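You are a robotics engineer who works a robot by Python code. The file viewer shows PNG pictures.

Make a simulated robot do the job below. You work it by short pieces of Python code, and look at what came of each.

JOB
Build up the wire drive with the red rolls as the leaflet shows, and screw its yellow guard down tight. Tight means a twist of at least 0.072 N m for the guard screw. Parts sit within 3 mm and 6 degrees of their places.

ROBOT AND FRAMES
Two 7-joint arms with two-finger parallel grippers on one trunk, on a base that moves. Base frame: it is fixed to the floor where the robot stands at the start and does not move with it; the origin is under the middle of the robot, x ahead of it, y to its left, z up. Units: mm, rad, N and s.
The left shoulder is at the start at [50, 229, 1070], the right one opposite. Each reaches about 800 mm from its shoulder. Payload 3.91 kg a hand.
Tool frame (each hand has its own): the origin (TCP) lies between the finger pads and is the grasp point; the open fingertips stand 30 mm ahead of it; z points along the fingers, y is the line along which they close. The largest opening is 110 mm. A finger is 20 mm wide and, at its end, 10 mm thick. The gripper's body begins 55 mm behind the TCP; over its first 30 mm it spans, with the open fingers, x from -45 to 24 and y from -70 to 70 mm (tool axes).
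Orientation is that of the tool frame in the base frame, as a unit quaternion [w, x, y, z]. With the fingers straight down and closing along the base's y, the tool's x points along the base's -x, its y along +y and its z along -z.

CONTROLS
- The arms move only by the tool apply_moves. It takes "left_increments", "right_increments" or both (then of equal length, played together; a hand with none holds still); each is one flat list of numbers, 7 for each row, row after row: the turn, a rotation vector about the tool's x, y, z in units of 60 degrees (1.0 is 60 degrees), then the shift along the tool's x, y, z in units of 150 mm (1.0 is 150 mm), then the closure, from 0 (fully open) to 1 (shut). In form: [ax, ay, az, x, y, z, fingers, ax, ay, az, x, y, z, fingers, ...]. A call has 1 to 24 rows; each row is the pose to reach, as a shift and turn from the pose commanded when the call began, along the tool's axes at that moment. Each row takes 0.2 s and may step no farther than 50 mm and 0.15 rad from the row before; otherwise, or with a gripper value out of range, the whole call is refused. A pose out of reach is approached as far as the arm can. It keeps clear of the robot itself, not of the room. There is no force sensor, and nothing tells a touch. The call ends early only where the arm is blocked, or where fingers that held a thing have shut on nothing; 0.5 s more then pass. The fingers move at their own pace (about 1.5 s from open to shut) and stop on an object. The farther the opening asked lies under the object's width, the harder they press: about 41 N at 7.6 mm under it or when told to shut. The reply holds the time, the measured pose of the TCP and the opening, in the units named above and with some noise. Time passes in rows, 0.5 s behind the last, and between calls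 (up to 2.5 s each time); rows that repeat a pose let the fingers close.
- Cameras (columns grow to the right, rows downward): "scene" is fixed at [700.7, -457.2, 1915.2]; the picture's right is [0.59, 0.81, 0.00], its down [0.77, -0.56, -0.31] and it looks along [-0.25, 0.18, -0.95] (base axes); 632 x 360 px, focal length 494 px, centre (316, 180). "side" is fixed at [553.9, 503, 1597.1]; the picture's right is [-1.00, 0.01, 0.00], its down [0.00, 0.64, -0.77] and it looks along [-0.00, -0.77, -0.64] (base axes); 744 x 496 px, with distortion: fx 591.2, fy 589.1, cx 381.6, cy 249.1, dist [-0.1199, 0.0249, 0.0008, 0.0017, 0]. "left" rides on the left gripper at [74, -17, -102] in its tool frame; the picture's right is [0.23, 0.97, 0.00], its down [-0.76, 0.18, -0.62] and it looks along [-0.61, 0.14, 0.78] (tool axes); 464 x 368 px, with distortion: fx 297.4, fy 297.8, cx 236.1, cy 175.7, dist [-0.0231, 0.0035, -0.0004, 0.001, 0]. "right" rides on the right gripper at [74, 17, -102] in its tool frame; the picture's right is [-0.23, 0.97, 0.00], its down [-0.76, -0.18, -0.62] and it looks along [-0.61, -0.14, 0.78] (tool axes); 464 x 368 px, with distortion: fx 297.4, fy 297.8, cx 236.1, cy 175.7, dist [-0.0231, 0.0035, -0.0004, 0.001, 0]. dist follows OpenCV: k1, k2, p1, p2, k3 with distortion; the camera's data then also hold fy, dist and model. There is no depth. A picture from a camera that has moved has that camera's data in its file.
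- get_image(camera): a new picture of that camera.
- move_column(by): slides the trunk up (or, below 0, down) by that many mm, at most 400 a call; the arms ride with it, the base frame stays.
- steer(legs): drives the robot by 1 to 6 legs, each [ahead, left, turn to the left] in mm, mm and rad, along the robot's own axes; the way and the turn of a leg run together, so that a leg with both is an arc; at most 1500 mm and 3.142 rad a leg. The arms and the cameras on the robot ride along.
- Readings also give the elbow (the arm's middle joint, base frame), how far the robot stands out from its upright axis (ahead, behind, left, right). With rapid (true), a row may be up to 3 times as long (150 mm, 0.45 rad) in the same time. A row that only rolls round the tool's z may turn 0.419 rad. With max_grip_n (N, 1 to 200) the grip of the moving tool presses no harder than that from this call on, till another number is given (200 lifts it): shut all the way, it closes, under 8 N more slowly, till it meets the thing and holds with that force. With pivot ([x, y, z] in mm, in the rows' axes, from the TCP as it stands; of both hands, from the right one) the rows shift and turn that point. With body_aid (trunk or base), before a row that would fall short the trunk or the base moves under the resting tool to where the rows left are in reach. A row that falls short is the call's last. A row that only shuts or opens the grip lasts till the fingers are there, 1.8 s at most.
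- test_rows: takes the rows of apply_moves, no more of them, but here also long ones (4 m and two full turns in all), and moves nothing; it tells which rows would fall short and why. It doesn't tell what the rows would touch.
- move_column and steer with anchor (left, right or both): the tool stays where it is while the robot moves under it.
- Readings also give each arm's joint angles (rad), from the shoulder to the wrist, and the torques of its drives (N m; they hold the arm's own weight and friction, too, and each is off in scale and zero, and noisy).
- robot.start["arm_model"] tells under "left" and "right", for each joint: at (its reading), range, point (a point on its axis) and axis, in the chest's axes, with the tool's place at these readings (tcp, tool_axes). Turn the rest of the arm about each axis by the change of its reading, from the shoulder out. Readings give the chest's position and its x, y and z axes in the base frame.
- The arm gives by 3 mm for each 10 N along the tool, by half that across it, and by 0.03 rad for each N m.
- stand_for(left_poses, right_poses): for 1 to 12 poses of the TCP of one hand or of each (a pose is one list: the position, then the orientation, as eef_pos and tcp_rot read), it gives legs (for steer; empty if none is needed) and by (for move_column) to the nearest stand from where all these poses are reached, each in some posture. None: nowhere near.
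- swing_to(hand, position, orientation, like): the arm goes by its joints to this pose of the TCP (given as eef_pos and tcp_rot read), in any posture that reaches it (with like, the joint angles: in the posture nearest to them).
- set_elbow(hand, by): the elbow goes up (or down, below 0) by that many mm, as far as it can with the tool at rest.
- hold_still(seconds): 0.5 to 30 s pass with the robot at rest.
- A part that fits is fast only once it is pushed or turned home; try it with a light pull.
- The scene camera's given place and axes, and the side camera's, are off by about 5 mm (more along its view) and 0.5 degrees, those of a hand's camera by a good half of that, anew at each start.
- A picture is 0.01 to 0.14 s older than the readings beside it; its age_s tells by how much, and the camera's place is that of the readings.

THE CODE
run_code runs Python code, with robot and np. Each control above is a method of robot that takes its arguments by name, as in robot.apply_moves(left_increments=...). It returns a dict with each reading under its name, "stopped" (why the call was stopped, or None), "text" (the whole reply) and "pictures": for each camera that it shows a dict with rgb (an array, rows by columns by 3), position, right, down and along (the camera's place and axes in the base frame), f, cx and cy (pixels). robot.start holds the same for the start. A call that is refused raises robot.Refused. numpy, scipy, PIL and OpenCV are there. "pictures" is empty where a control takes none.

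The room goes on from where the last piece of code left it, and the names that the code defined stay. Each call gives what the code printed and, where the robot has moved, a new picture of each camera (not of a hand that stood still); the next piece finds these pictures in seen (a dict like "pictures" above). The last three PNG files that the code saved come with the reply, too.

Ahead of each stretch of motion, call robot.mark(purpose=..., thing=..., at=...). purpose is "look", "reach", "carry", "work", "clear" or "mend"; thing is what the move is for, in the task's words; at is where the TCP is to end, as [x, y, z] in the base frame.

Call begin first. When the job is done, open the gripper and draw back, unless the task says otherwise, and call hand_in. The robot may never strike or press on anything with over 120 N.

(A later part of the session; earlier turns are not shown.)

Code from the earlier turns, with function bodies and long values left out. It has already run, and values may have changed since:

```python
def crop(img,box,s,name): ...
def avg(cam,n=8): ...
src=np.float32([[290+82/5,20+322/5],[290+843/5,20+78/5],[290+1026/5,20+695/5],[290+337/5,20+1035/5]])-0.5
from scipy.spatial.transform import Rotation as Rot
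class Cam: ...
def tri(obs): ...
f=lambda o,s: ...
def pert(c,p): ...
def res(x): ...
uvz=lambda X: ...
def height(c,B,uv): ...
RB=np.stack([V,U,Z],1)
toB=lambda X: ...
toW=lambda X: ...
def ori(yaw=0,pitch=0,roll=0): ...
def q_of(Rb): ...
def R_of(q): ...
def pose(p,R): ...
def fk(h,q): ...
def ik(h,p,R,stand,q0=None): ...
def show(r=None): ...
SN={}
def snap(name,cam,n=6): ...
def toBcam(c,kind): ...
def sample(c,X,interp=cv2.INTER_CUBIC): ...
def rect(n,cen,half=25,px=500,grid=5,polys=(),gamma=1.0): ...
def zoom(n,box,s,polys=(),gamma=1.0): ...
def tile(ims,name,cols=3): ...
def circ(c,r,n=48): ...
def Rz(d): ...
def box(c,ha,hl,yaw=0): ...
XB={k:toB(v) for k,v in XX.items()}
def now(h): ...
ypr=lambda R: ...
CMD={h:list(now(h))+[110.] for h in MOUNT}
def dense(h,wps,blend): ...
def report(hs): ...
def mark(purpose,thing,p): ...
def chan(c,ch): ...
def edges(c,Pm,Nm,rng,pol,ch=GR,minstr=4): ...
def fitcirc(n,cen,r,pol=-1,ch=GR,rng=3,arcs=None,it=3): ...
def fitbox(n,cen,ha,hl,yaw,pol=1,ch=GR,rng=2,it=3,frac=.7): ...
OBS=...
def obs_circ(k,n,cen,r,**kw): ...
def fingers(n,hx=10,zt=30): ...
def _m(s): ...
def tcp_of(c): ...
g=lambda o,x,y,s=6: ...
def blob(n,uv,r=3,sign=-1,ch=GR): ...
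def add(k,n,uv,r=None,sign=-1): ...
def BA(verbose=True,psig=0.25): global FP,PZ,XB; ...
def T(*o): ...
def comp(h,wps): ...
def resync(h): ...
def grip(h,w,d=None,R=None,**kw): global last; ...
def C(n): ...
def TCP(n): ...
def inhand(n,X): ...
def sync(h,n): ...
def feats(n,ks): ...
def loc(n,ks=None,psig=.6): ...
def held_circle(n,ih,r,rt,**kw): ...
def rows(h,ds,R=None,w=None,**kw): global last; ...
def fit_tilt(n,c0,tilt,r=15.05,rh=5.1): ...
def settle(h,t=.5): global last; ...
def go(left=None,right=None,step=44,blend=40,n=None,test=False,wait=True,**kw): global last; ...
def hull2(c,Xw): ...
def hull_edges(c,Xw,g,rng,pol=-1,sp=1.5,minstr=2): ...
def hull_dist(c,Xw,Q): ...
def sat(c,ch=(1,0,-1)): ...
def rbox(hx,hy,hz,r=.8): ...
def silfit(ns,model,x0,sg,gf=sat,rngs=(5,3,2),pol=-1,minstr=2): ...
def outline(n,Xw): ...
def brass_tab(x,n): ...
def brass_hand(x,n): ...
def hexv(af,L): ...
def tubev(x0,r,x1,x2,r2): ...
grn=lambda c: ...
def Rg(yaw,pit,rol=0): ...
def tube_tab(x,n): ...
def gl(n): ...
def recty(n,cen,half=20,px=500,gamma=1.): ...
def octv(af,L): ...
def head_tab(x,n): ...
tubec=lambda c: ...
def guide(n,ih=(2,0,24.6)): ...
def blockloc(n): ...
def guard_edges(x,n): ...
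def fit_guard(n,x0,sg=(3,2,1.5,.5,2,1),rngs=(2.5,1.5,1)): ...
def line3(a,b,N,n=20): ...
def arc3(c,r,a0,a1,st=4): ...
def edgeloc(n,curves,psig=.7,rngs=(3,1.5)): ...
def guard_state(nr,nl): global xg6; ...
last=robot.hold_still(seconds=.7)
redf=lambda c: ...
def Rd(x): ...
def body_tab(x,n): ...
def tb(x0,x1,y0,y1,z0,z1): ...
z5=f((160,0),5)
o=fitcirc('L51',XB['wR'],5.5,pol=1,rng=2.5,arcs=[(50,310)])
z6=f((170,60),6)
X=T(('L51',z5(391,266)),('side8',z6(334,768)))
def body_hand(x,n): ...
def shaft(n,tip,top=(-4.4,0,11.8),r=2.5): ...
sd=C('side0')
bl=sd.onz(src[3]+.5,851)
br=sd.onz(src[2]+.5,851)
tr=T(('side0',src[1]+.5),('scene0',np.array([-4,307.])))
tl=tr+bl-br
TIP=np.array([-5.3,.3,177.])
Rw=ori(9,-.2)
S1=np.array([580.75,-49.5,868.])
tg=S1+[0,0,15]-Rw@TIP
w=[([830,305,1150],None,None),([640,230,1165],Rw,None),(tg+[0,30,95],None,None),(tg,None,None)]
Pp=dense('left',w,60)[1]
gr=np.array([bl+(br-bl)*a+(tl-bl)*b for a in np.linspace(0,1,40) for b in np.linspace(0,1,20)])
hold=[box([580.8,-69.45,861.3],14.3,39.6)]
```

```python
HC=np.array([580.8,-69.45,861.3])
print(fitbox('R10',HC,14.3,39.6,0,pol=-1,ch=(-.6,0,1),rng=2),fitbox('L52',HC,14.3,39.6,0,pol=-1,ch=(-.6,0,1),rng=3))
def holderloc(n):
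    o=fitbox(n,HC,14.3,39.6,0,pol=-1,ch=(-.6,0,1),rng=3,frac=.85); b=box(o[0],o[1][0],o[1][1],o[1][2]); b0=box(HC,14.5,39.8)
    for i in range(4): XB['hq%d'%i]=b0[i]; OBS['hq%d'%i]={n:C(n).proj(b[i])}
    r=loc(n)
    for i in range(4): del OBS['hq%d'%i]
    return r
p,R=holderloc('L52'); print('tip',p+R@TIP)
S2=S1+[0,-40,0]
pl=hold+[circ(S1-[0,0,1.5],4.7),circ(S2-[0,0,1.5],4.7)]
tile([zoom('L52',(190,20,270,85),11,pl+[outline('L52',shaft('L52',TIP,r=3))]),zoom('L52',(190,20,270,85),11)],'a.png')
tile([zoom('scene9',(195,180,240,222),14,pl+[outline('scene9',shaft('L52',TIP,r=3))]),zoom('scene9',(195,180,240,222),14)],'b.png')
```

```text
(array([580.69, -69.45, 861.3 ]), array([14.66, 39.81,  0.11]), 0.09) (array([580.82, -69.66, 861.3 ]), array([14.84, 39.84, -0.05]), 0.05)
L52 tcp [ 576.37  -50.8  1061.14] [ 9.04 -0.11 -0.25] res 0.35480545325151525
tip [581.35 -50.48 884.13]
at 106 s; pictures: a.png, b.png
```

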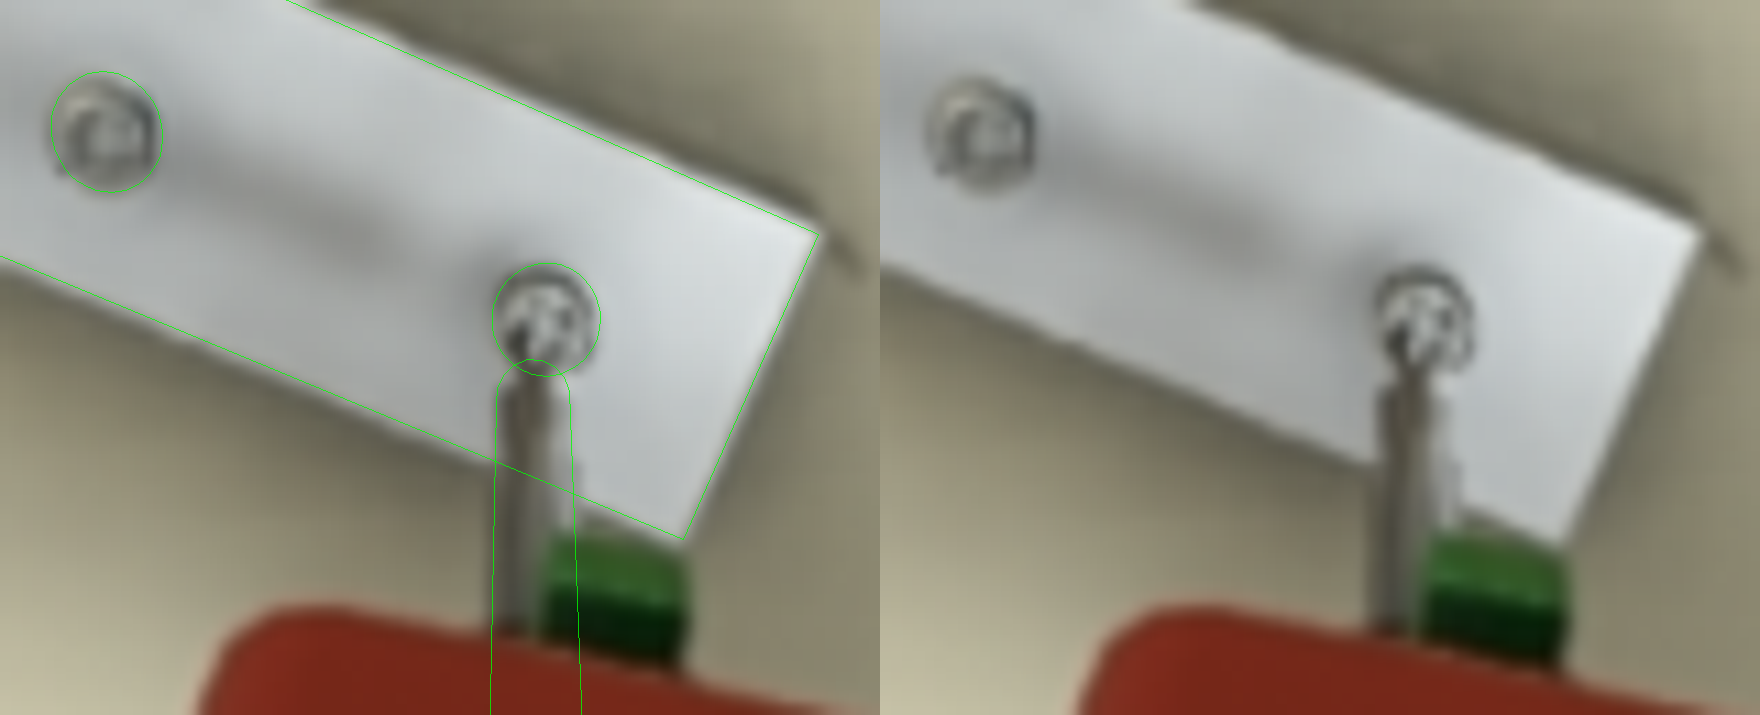

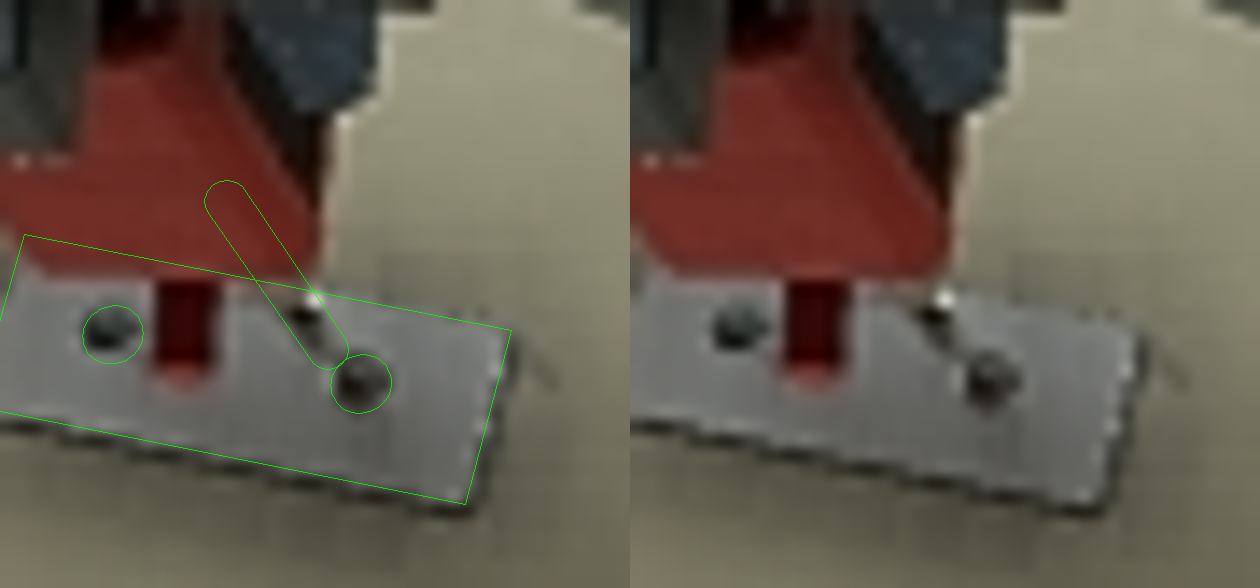

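```python
def force(r=None,ref=None):
    "force on the tool (bench frame) from the torque change against ref"
    r=r or last; q=np.array(r['left_joint angles']); Rc=RB.T@np.array(r['chest axes']).T
    def tp(q): a,b,_=fk('left',q); return a+b@TIP
    J=np.stack([(tp(q+1e-4*e)-tp(q))/1e-4 for e in np.eye(7)],1)/1000; dt=np.array(r['left_joint torques'])-np.array(ref['left_joint torques']); Wt=np.array([1,1,1,1.5,5,5,5.])
    return Rc@np.linalg.lstsq(-J.T*Wt[:,None],dt*Wt,rcond=None)[0]
REF=last
sync('left','L52')
mark('reach','guard screw',CMD['left'][0]+[-.65,1,-19.5])
rows('left',[[-.65,1,z] for z in(-4,-10,-14,-17,-19.5)])
settle('left'); print('F',force(ref=REF))
snap('L53','left',12); p,R=holderloc('L53'); print('tip',p+R@TIP)
tile([zoom('L53',(200,25,270,90),11,pl+[outline('L53',shaft('L53',TIP,r=3))]),zoom('L53',(200,25,270,90),11)],'a.png')
```

```text
left cmd [ 575.72  -49.8  1041.64] read [ 576.18  -49.74 1043.7 ] cam [ 577.28  -49.64 1043.49] ypr [ 8.85 -0.06 -0.47] w 42.1 t 107.2
   q [ 1.64  0.45 -1.78  1.29 -1.46  1.41 -1.18] tq [15.41  0.12  7.01 -1.29 -0.01 -0.22 -0.11]
left cmd [ 575.72  -49.8  1041.64] read [ 576.52  -49.37 1043.2 ] cam [ 575.98  -49.36 1043.76] ypr [ 9.02 -0.02 -0.42] w 42.1 t 107.7
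   q [ 1.64  0.45 -1.78  1.29 -1.46  1.41 -1.18] tq [15.67 -0.22  6.94 -0.91  0.01 -0.13 -0.05]
F [-0.15  0.12  5.14]
L53 tcp [ 576.7   -49.33 1043.57] [ 9.02  0.06 -0.42] res 0.4374520751908051
tip [582.28 -49.46 866.58]
at 108 s; pictures: scene, left, side, a.png
```

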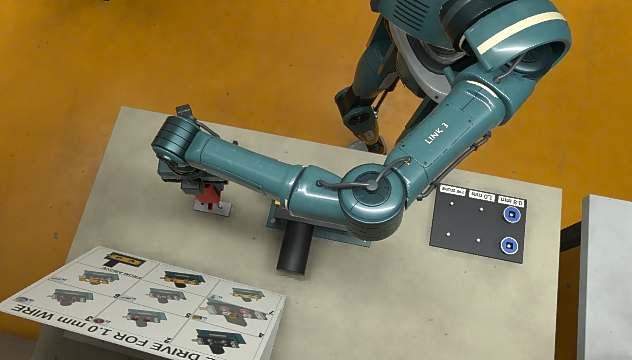

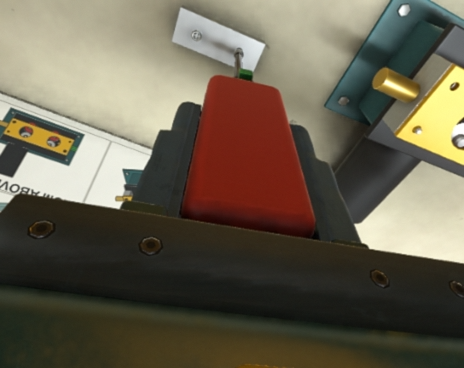

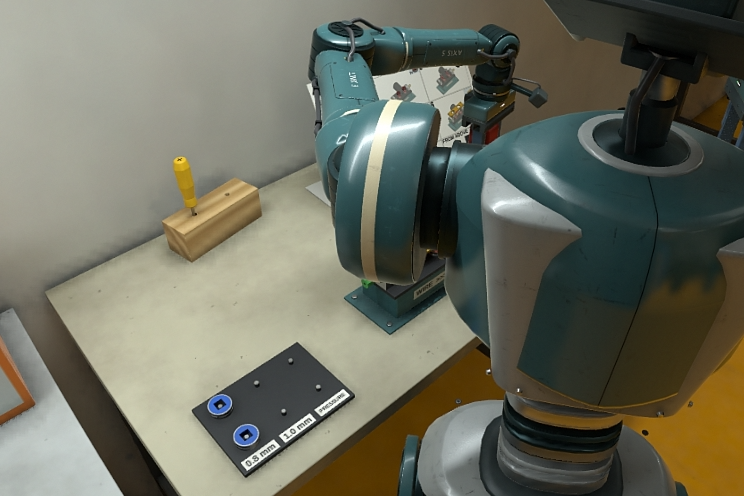

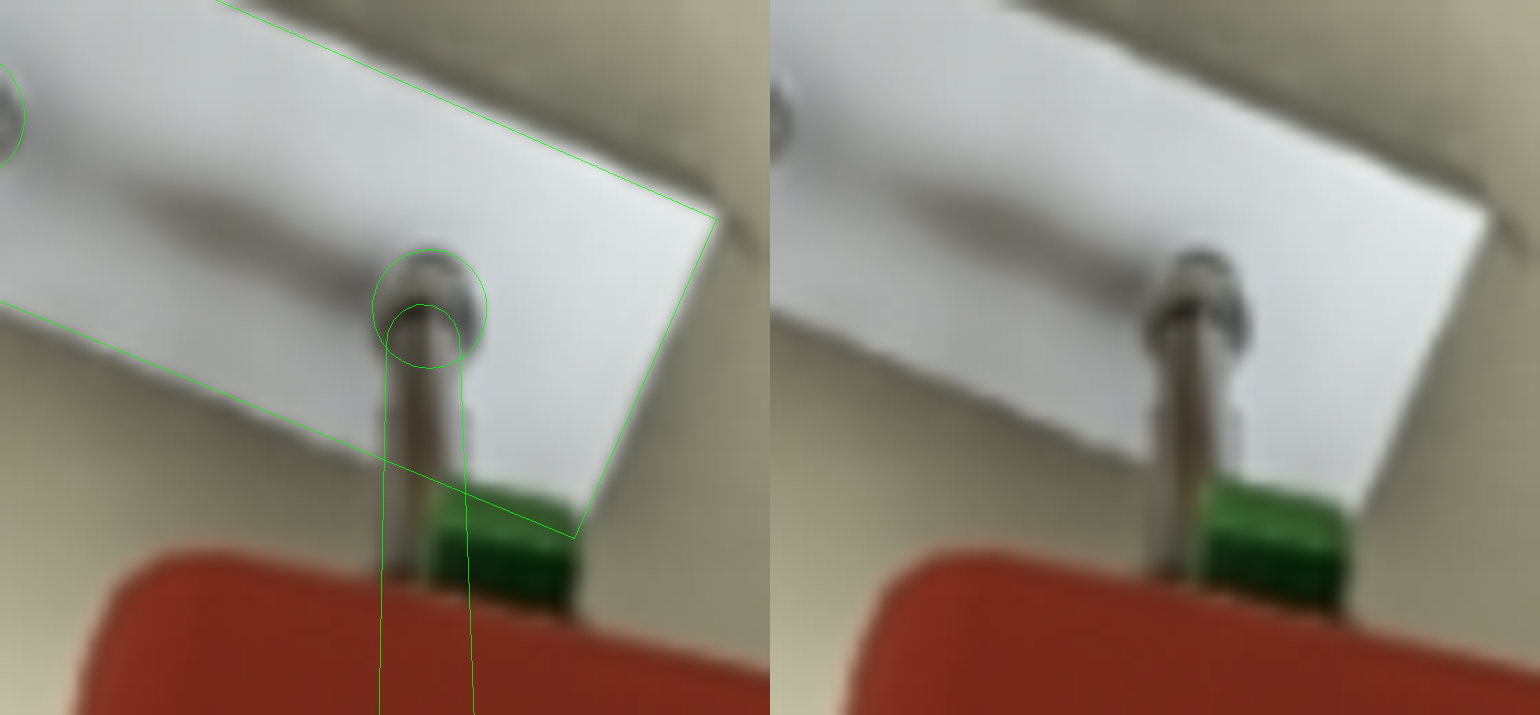

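```python
mark('carry','guard screw',CMD['left'][0]+[0,0,35])
rows('left',[[-.3,0,2.5],[-.5,0,7],[-.5,0,15],[-.5,0,26],[-.5,0,35]])
settle('left')
snap('L54','left',12); snap('scene10','scene',10); p,R=holderloc('L54'); print('tip',p+R@TIP)
tile([zoom('L54',(190,15,270,85),10),zoom('scene10',(195,180,240,222),14)],'a.png')
```

```text
left cmd [ 575.22  -49.8  1076.64] read [ 575.91  -48.26 1075.4 ] cam [ 574.17  -48.21 1075.37] ypr [ 8.99 -0.04 -0.26] w 42.1 t 109.1
   q [ 1.69  0.45 -1.75  1.31 -1.43  1.47 -1.17] tq [17.73 -0.67  8.46 -1.61  0.09 -0.08 -0.08]
left cmd [ 575.22  -49.8  1076.64] read [ 575.92  -48.4  1075.2 ] cam [ 574.23  -48.38 1075.2 ] ypr [ 8.98 -0.02 -0.27] w 42.1 t 109.6
   q [ 1.69  0.45 -1.75  1.31 -1.43  1.47 -1.17] tq [17.64 -0.57  8.16 -1.32  0.04 -0.17 -0.05]
L54 tcp [ 574.99  -48.97 1075.42] [ 8.98  0.08 -0.37] res 0.3617657958363623
tip [580.59 -48.95 898.43]
at 110 s; pictures: scene, left, side, a.png
```

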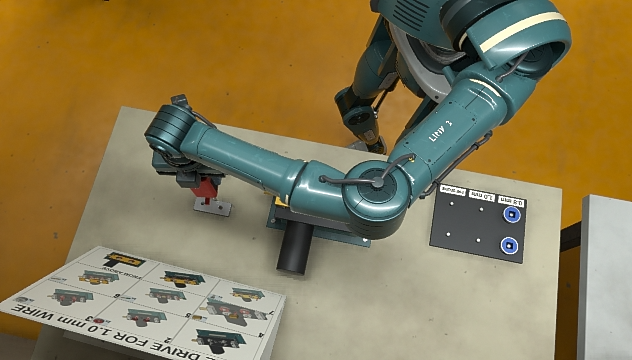

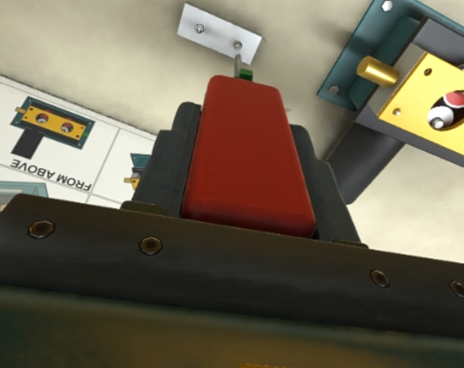

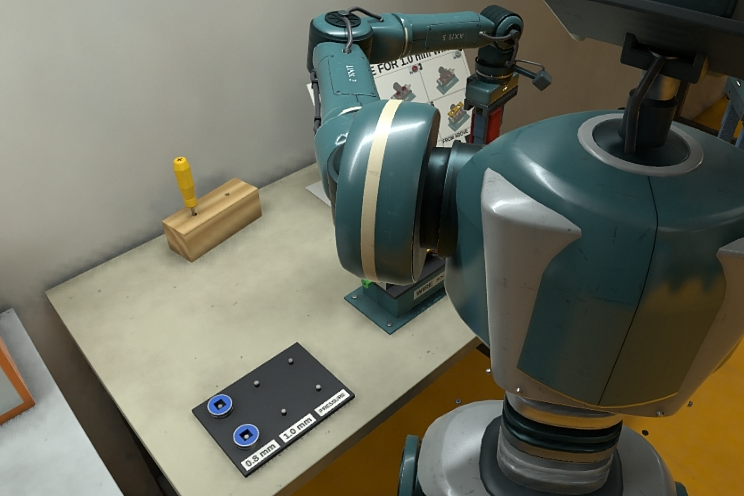

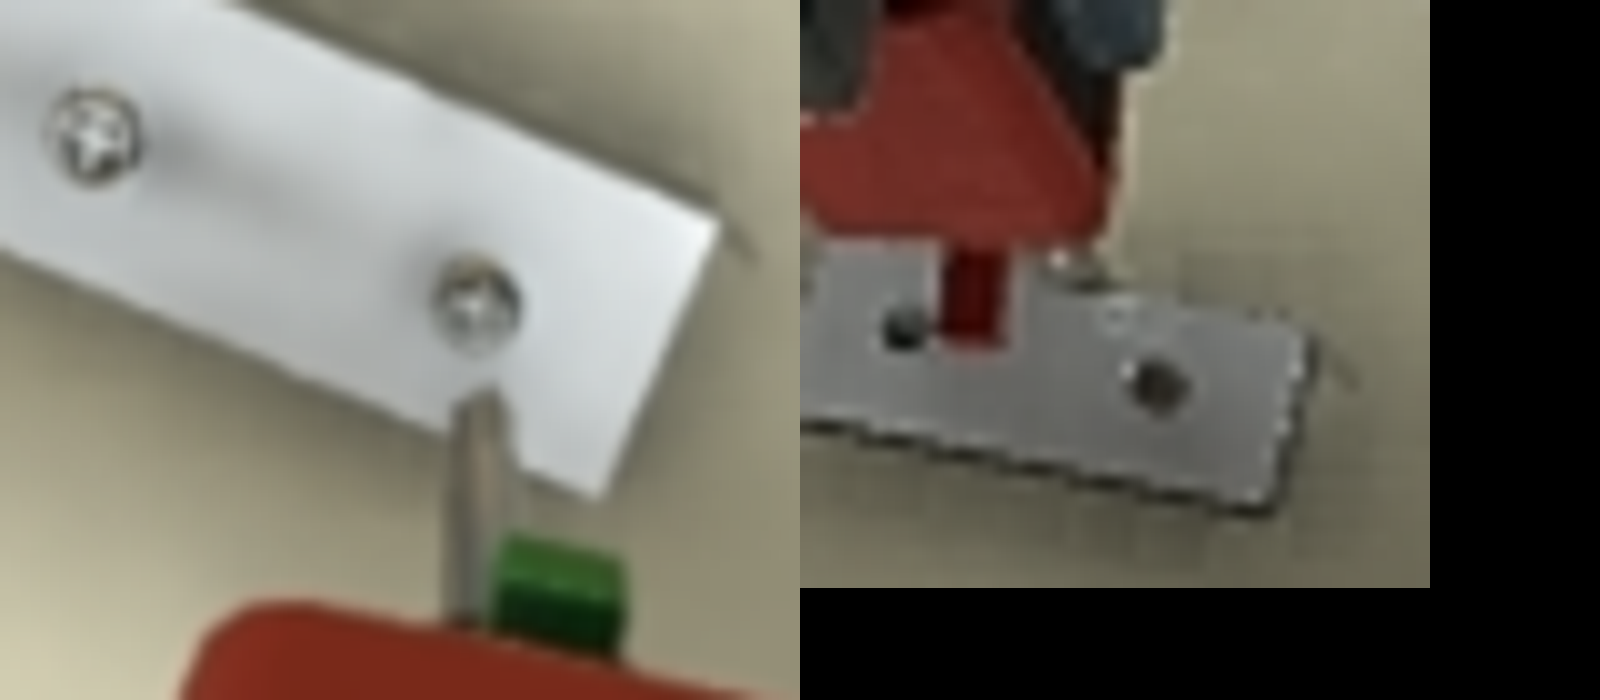

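```python
print(C('L54').proj(p+R@TIP), inhand('L54',C('L54').onz(np.array([238.7,53.5]),898.4)))
mark('mend','guard screw',[575.3,-50.3,1043])
d=S1[:2]-(p+R@TIP)[:2]
rows('left',[[*d,z] for z in(-7,-17,-24,-27)])
settle('left'); REF=last
snap('L55','left',12); p,R=holderloc('L55'); print('tip',p+R@TIP)
tile([zoom('L54',(215,30,260,80),14,pl+[outline('L54',shaft('L54',TIP,r=3))]),zoom('L55',(215,30,260,80),14,pl+[outline('L55',shaft('L55',TIP,r=3))])],'a.png')
tile([rect(n,S1-[0,0,1],half=8,px=320,grid=2) for n in('R10','L52','L54')]+[rect(n,S2-[0,0,1],half=8,px=320,grid=2) for n in('R10','L54','L55')],'b.png')
```

```text
[238.45  54.81] [ -4.13   0.25 177.02]
left cmd [ 575.38  -50.34 1049.64] read [ 576.6   -49.58 1048.6 ] cam [ 575.02  -49.08 1048.83] ypr [ 9.04 -0.14 -0.31] w 42.1 t 110.8
   q [ 1.65  0.45 -1.77  1.3  -1.46  1.42 -1.17] tq [17.61  0.01  8.22 -1.06  0.   -0.22 -0.01]
left cmd [ 575.38  -50.34 1049.64] read [ 576.53  -49.51 1048.6 ] cam [ 574.92  -48.87 1048.82] ypr [ 9.03 -0.15 -0.3 ] w 42.1 t 111.3
   q [ 1.65  0.45 -1.77  1.3  -1.46  1.42 -1.17] tq [17.96  0.11  8.28 -1.24  0.06 -0.14 -0.07]
L55 tcp [ 575.82  -49.33 1049.05] [ 9.01 -0.04 -0.37] res 0.37569251436255513
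tip [581.05 -49.36 872.05]
at 111 s; pictures: scene, left, side, a.png, b.png
```

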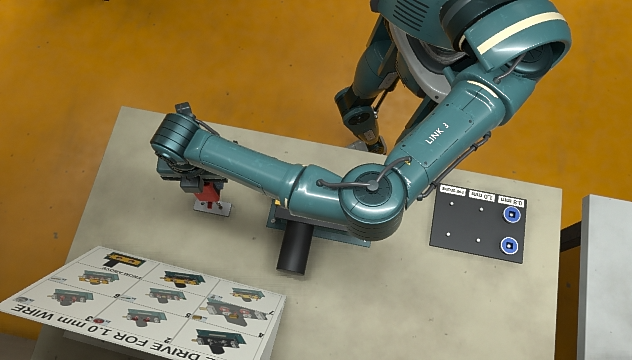

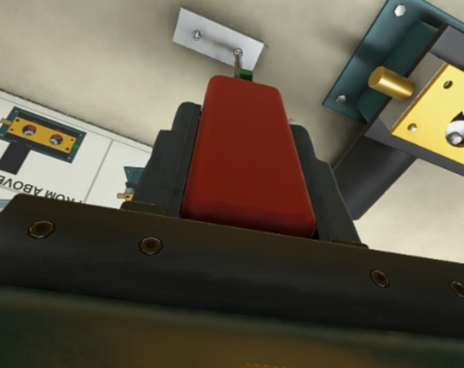

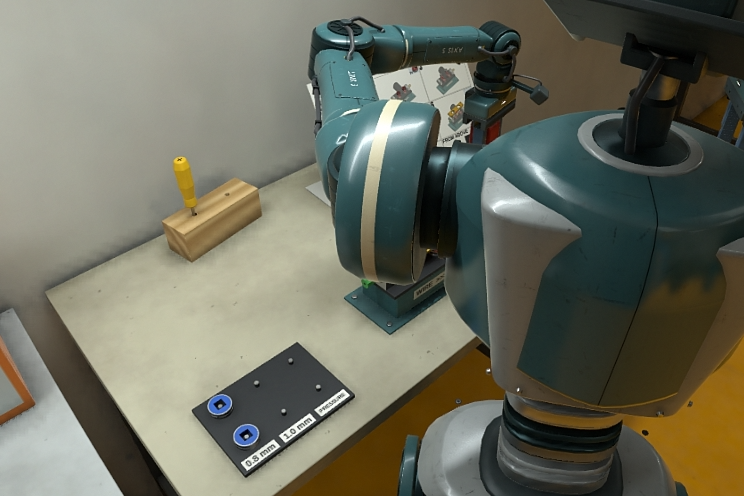

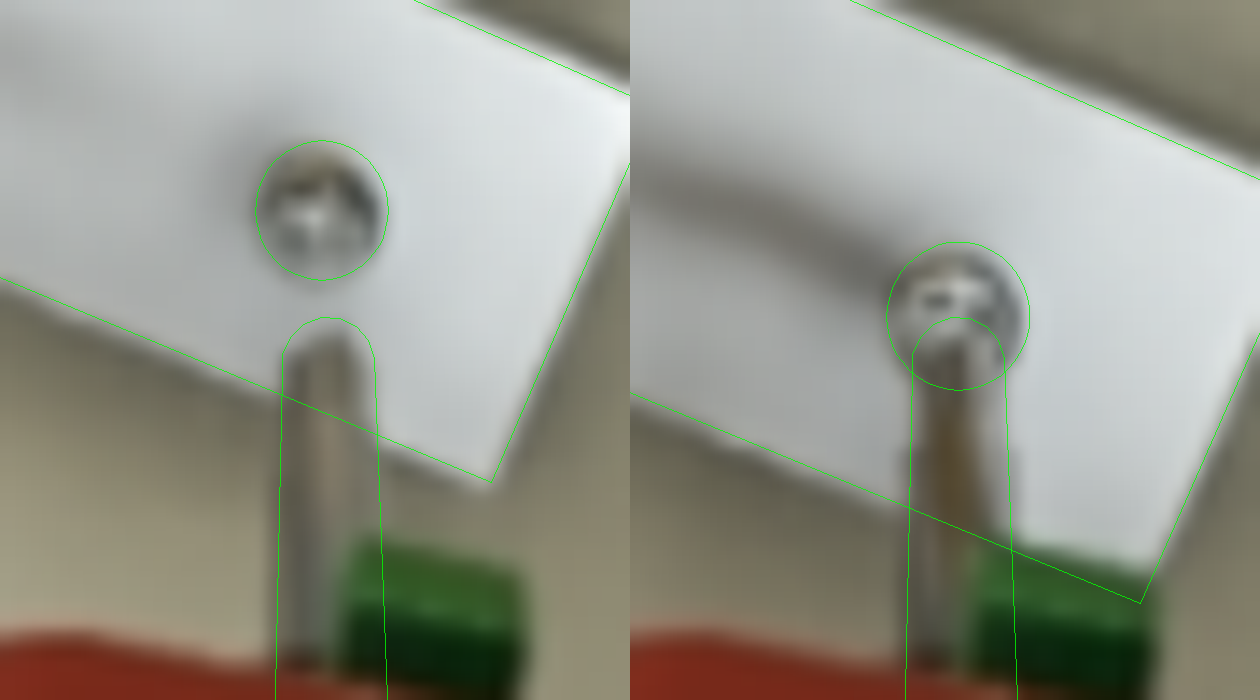

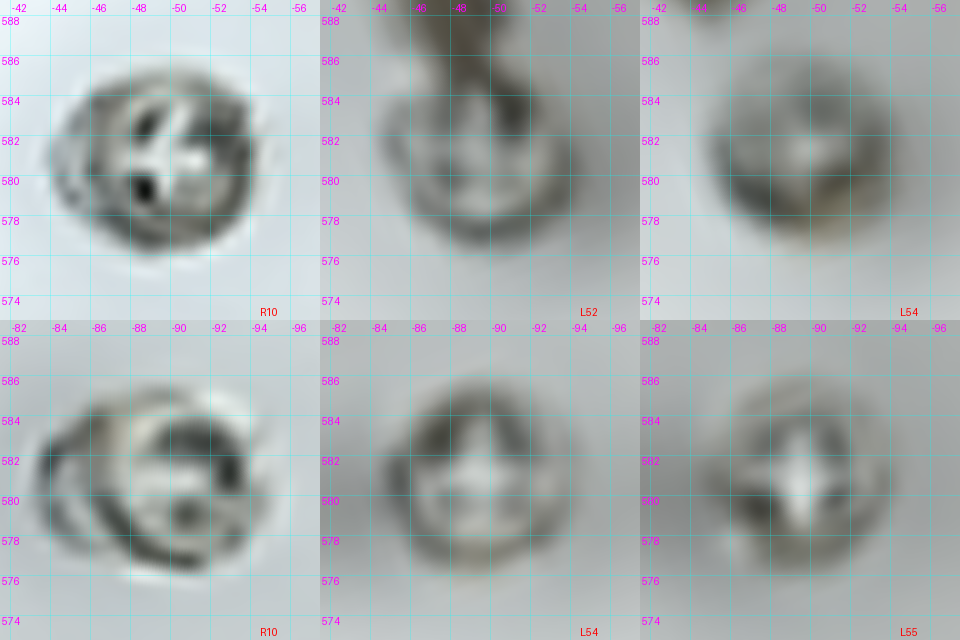

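```python
ims=[zoom('L55',(225,42,252,75),14)]
for i,t_ in enumerate((.53,.61,.57)):
    last=robot.hold_still(seconds=t_); snap('Lt%d'%i,'left',8); ims.append(zoom('Lt%d'%i,(225,42,252,75),14))
tile(ims,'a.png',4)
tile([zoom(n,(225,42,262,90),10) for n in('L51','L52','L53','L54')],'b.png',4)
```

```text
at 113 s; pictures: scene, side, a.png, b.png
```

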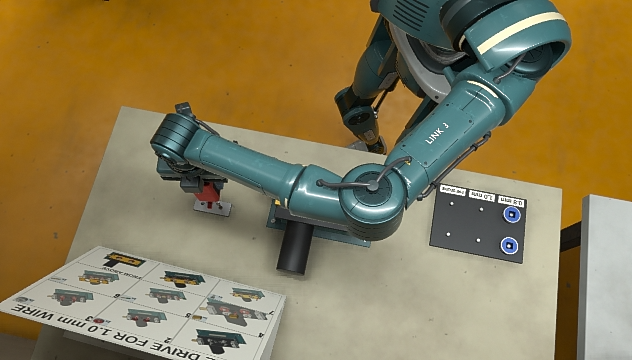

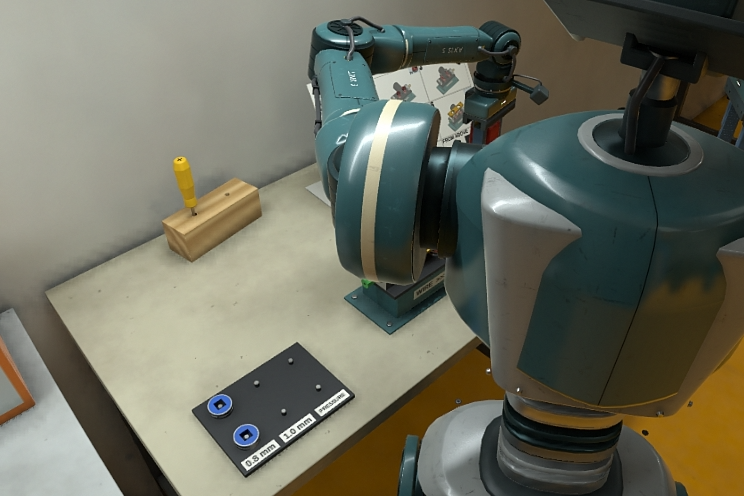

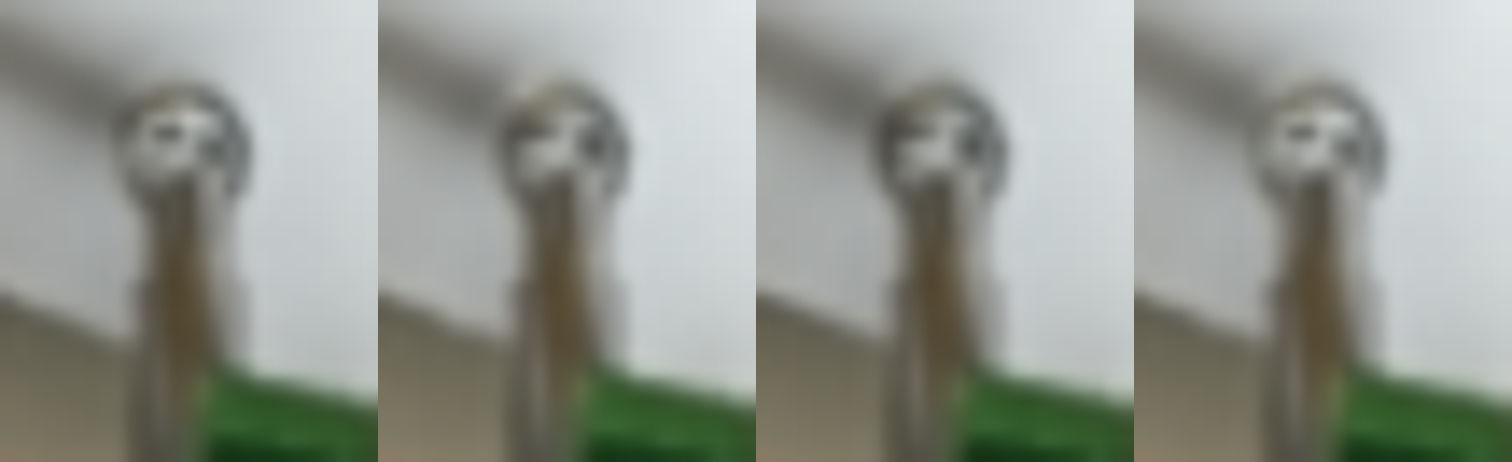

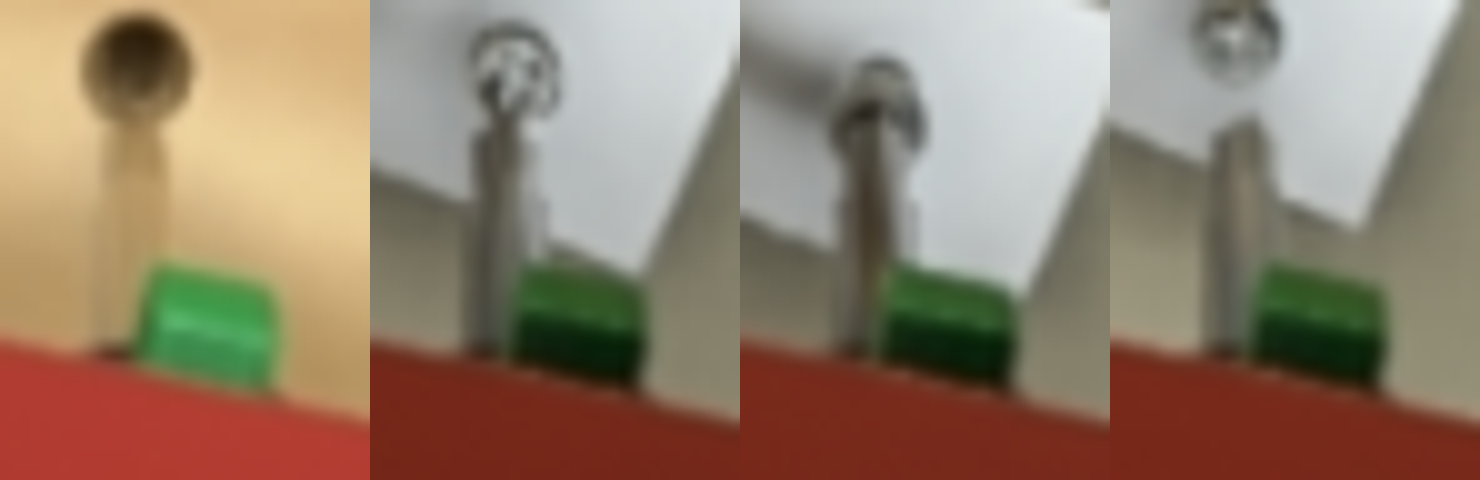

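```python
rows('left',[[-.4,-.2,z] for z in(-2,-4.5,-7,-9)])
settle('left',.8); print('F',force(ref=REF))
snap('L56','left',12); p,R=holderloc('L56'); print('tip',p+R@TIP)
settle('left',.55); snap('L57','left',12); p,R=holderloc('L57'); print('tip',p+R@TIP)
tile([zoom(n,(220,38,262,90),12) for n in('L56','L57')],'a.png')
```

```text
left cmd [ 574.98  -50.54 1040.64] read [ 576.    -50.66 1043.9 ] cam [ 575.31  -51.1  1043.34] ypr [ 9.02  0.05 -0.43] w 42.1 t 114.0
   q [ 1.64  0.45 -1.77  1.29 -1.47  1.41 -1.18] tq [14.41 -0.93  6.59 -1.35  0.08 -0.24 -0.03]
left cmd [ 574.98  -50.54 1040.64] read [ 575.94  -50.88 1043.9 ] cam [ 575.4   -51.18 1043.31] ypr [ 9.07  0.11 -0.44] w 42.1 t 115.0
   q [ 1.64  0.45 -1.77  1.29 -1.47  1.41 -1.17] tq [14.8  -0.69  6.29 -1.21  0.1  -0.24 -0.09]
F [0.09 0.3  6.55]
L56 tcp [ 575.49  -50.6  1043.2 ] [ 9.09  0.13 -0.36] res 0.3881570554583221
tip [581.25 -50.52 866.21]
left cmd [ 574.98  -50.54 1040.64] read [ 575.87  -50.95 1043.9 ] cam [ 575.3   -51.27 1043.28] ypr [ 9.06  0.09 -0.44] w 42.1 t 116.8
   q [ 1.64  0.45 -1.77  1.29 -1.47  1.41 -1.17] tq [14.74 -0.43  6.47 -1.03  0.05 -0.29 -0.08]
L57 tcp [ 575.41  -50.63 1043.16] [ 9.09  0.1  -0.36] res 0.3836944128977393
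tip [581.08 -50.55 866.17]
at 118 s; pictures: scene, left, side, a.png
```

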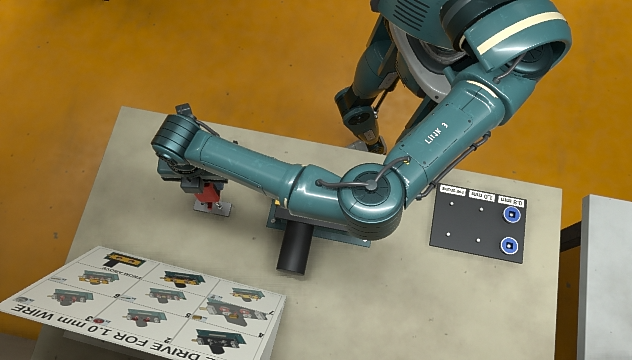

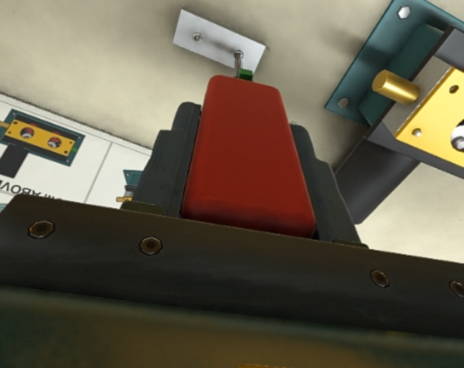

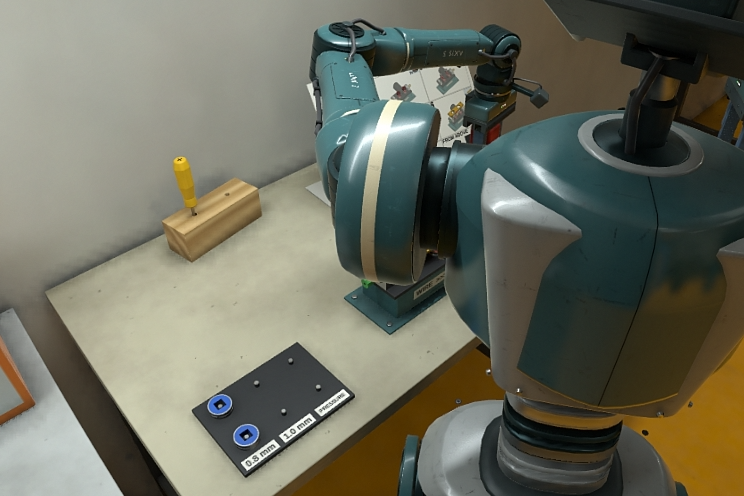

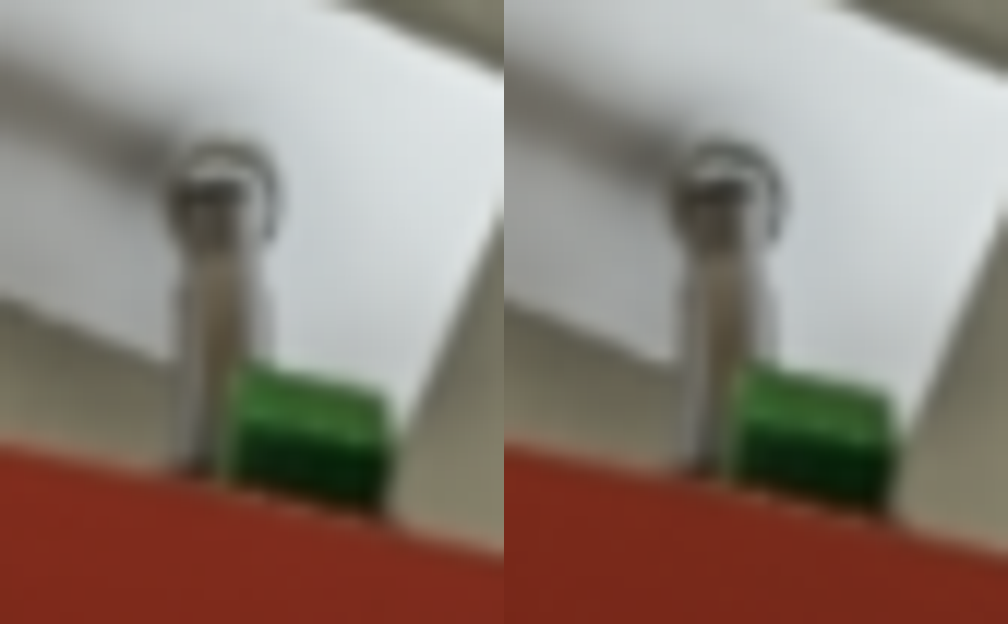

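```python
ims=[]
for i in range(8):
    snap('Lt%d'%i,'left',1); ims.append(zoom('Lt%d'%i,(226,44,256,84),12))
tile(ims,'a.png',4)
st=np.std([SN['Lt%d'%i].rgb.astype(float).mean(2) for i in range(8)],0); print(st[48:64,231:246].round(0).astype(int))
```

```text
[[ 7  7  7  8  9  9 10 10 10 10 11 11 11 11 11]
 [ 6  6  6  7  8  9 12 10 10 10 11 11 11 11 11]
 [ 5  6  6  7 13  5  6  6  6  8 12 11 11 11 11]
 [ 5  5  5 11  9  4  8 10  8  7 10 11 11 11 11]
 [ 6  6  5  8  8  9 10 11  8  8  7 10 12 11 11]
 [ 7  6  5  6 10 17 13 14 10  7 10  7 12 11 11]
 [ 7  7  6  5 12 20 12 15 19 11 11 12  9 10 11]
 [ 8  8  7  6 13 21 15 14 18 11 18 22  9 11 11]
 [ 8  8  8  8 17 22 17 15 18 10 20 22  9 11 11]
 [ 8  8  9 10 16 21 18 15 17  9 15 14 11 11 11]
 [ 9  9  9 10 13 18 17 13 14 10 10  9 11 11 11]
 [ 9  9  9  9 11 13 23 17  9 12 10 10 10 11 11]
 [ 9  9  8  8 11 15 31 23  7 16 11 10 11 11 11]
 [ 9  9  9  9 13 16 30 21  6 16 11  9 10 11 11]
 [ 9  9  9  8 11 15 27 19  5 14 11  9 11 10 10]
 [ 9  9  8  7 10 14 22 15  5 11  9 10 11 11 11]]
at 121 s; pictures: a.png
```

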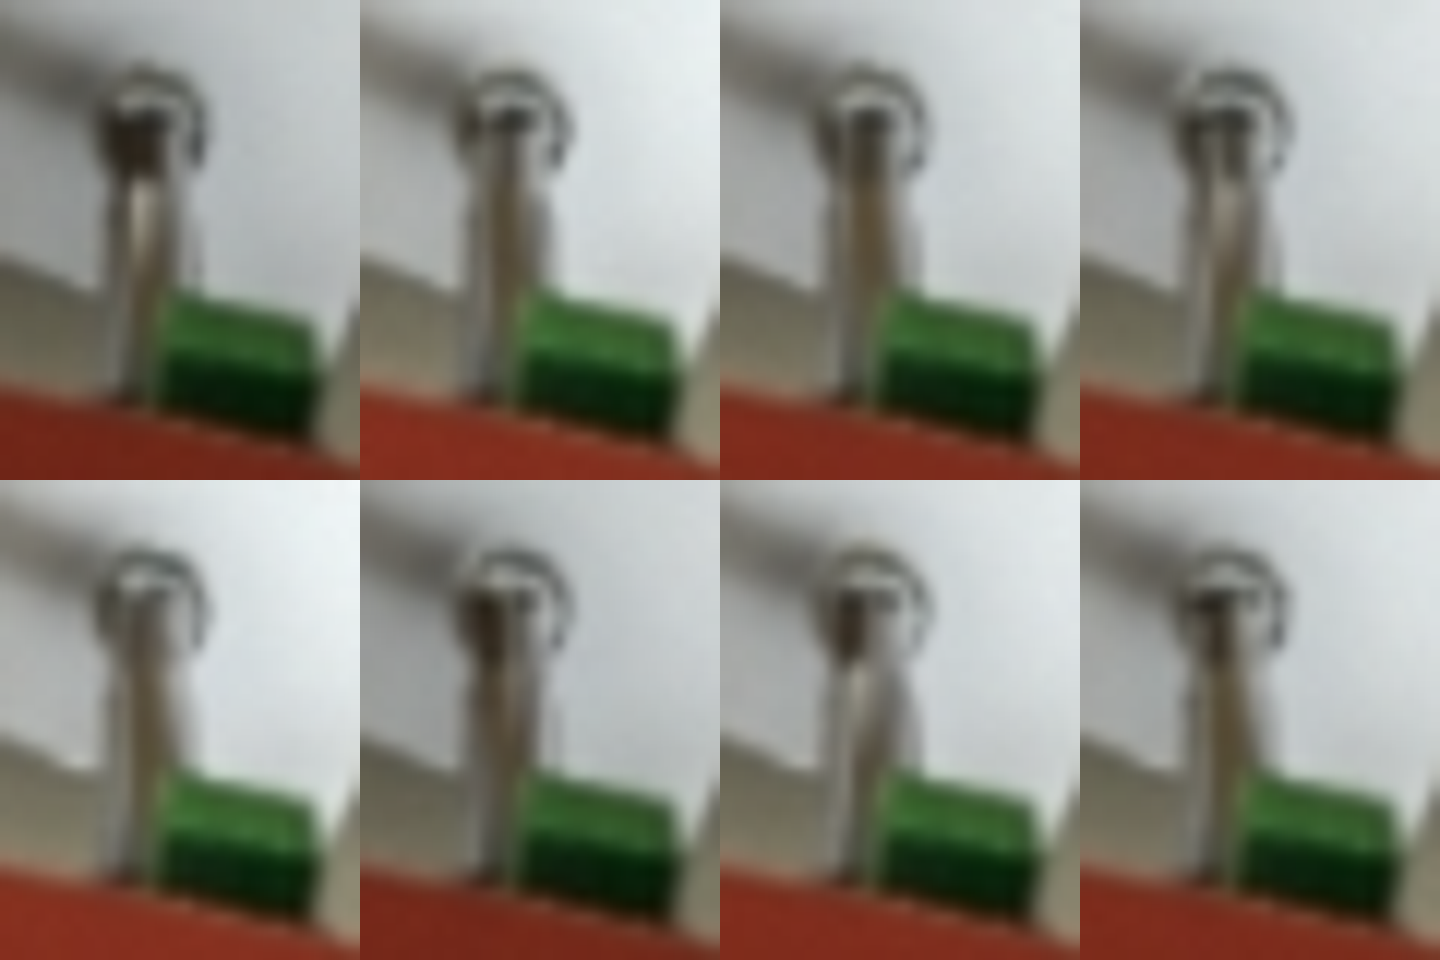

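```python
rows('left',[[-.3,.6,0],[-.5,1.2,0]])
settle('left',.6); print('F',force(ref=REF))
snap('L58','left',4); p,R=holderloc('L58'); print('tip',p+R@TIP)
tile([zoom(n,(220,38,262,90),12,pl) for n in('L57','L58')],'a.png')
```

```text
left cmd [ 574.48  -49.34 1040.64] read [ 574.63  -49.94 1043.5 ] cam [ 575.04  -49.32 1042.67] ypr [ 9.    0.11 -0.57] w 42.1 t 124.4
   q [ 1.64  0.45 -1.77  1.3  -1.47  1.41 -1.17] tq [14.89  0.01  6.21 -0.71  0.05 -0.2  -0.04]
left cmd [ 574.48  -49.34 1040.64] read [ 574.55  -49.59 1043.5 ] cam [ 575.15  -49.28 1042.63] ypr [ 9.02  0.07 -0.52] w 42.1 t 125.2
   q [ 1.64  0.45 -1.77  1.3  -1.47  1.41 -1.17] tq [14.38 -0.43  6.46 -1.05  0.05 -0.16 -0.08]
F [-0.03  0.14  6.94]
L58 tcp [ 575.1   -49.37 1042.63] [ 9.03  0.05 -0.53] res 0.4175601194184538
tip [580.69 -49.82 865.64]
at 126 s; pictures: scene, side, a.png
```

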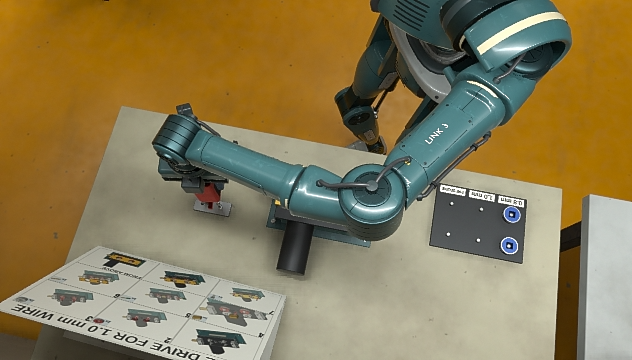

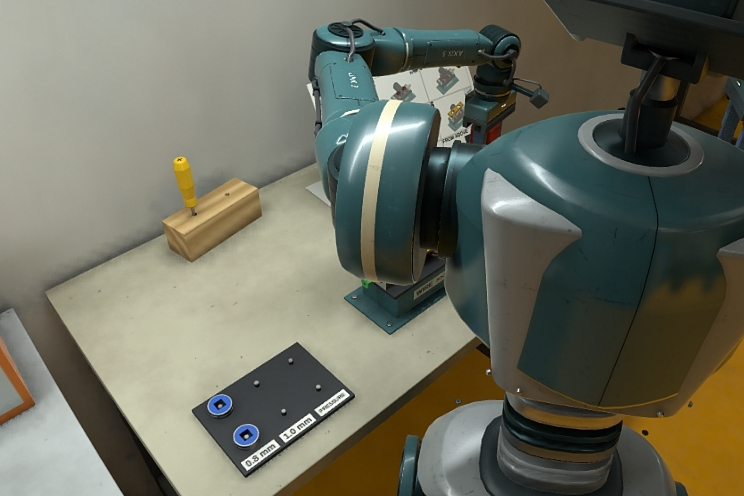

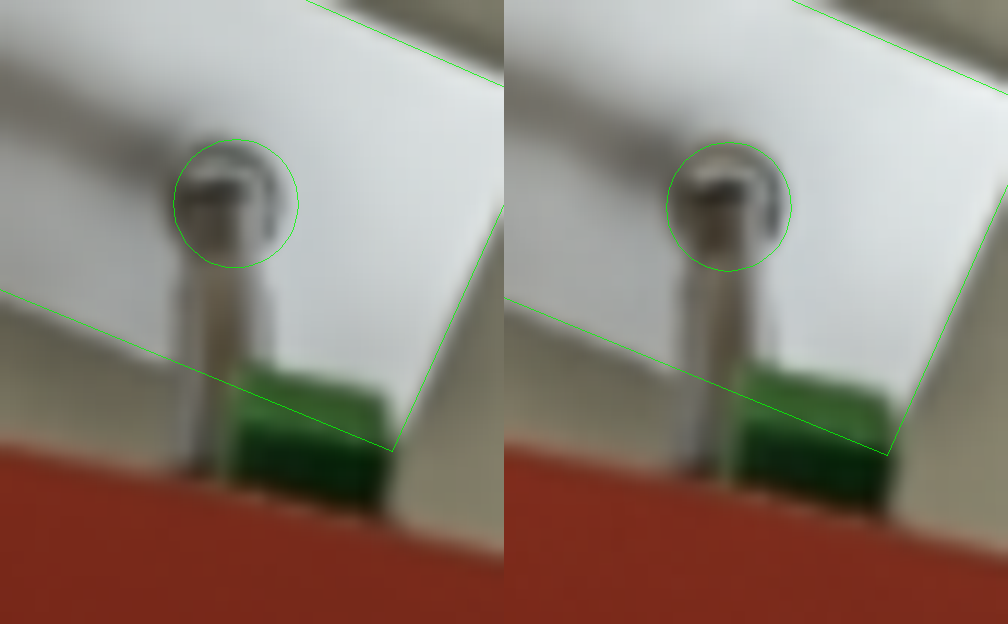

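```python
mark('carry','guard screw',CMD['left'][0]+[0,0,25])
rows('left',[[0,0,1.5],[0,0,3],[0,0,5]])
settle('left',.5); print('F',force(ref=REF))
snap('L59','left',6); p,R=holderloc('L59'); print('tip',p+R@TIP)
d=np.clip(S1[:2]-(p+R@TIP)[:2],-1,1)*.7
rows('left',[[*d,z] for z in(1.5,4,7,11,16)])
settle('left',.5)
snap('L60','left',10); p,R=holderloc('L60'); print('tip',p+R@TIP); snap('scene11','scene',8)
tile([zoom(n,(220,35,262,87),12) for n in('L59','L60')]+[zoom('scene11',(195,180,240,222),12)],'a.png')
```

```text
left cmd [ 574.48  -49.34 1045.64] read [ 575.85  -48.33 1045.1 ] cam [ 575.54  -47.78 1045.4 ] ypr [ 8.94  0.   -0.34] w 42.1 t 126.7
   q [ 1.64  0.45 -1.77  1.3  -1.47  1.42 -1.17] tq [18.18 -0.68  8.55 -1.46  0.06 -0.13 -0.04]
left cmd [ 574.48  -49.34 1045.64] read [ 575.79  -48.69 1045.3 ] cam [ 575.44  -48.15 1045.6 ] ypr [ 8.94  0.01 -0.39] w 42.1 t 127.2
   q [ 1.64  0.45 -1.77  1.3  -1.47  1.42 -1.17] tq [17.9  -0.63  8.27 -1.18  0.04 -0.15 -0.03]
F [0.05 0.08 0.16]
L59 tcp [ 575.43  -48.65 1045.33] [ 8.93 -0.02 -0.45] res 0.40526762212959966
tip [580.77 -48.91 868.33]
left cmd [ 574.46  -49.76 1061.64] read [ 575.66  -48.98 1060.3 ] cam [ 576.27  -48.93 1061.28] ypr [ 8.94 -0.01 -0.36] w 42.1 t 128.6
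   q [ 1.66  0.45 -1.76  1.31 -1.45  1.45 -1.17] tq [18.25 -0.65  8.56 -1.4   0.16 -0.05 -0.1 ]
left cmd [ 574.46  -49.76 1061.64] read [ 575.6   -49.19 1060.4 ] cam [ 576.23  -49.15 1061.39] ypr [ 8.93 -0.   -0.36] w 42.1 t 129.1
   q [ 1.66  0.45 -1.76  1.3  -1.45  1.45 -1.17] tq [17.72 -0.65  8.27 -1.13  0.05 -0.13 -0.06]
L60 tcp [ 576.07  -49.1  1061.21] [ 8.95 -0.04 -0.35] res 0.3149437608878145
tip [581.3  -49.07 884.2 ]
at 129 s; pictures: scene, left, side, a.png
```

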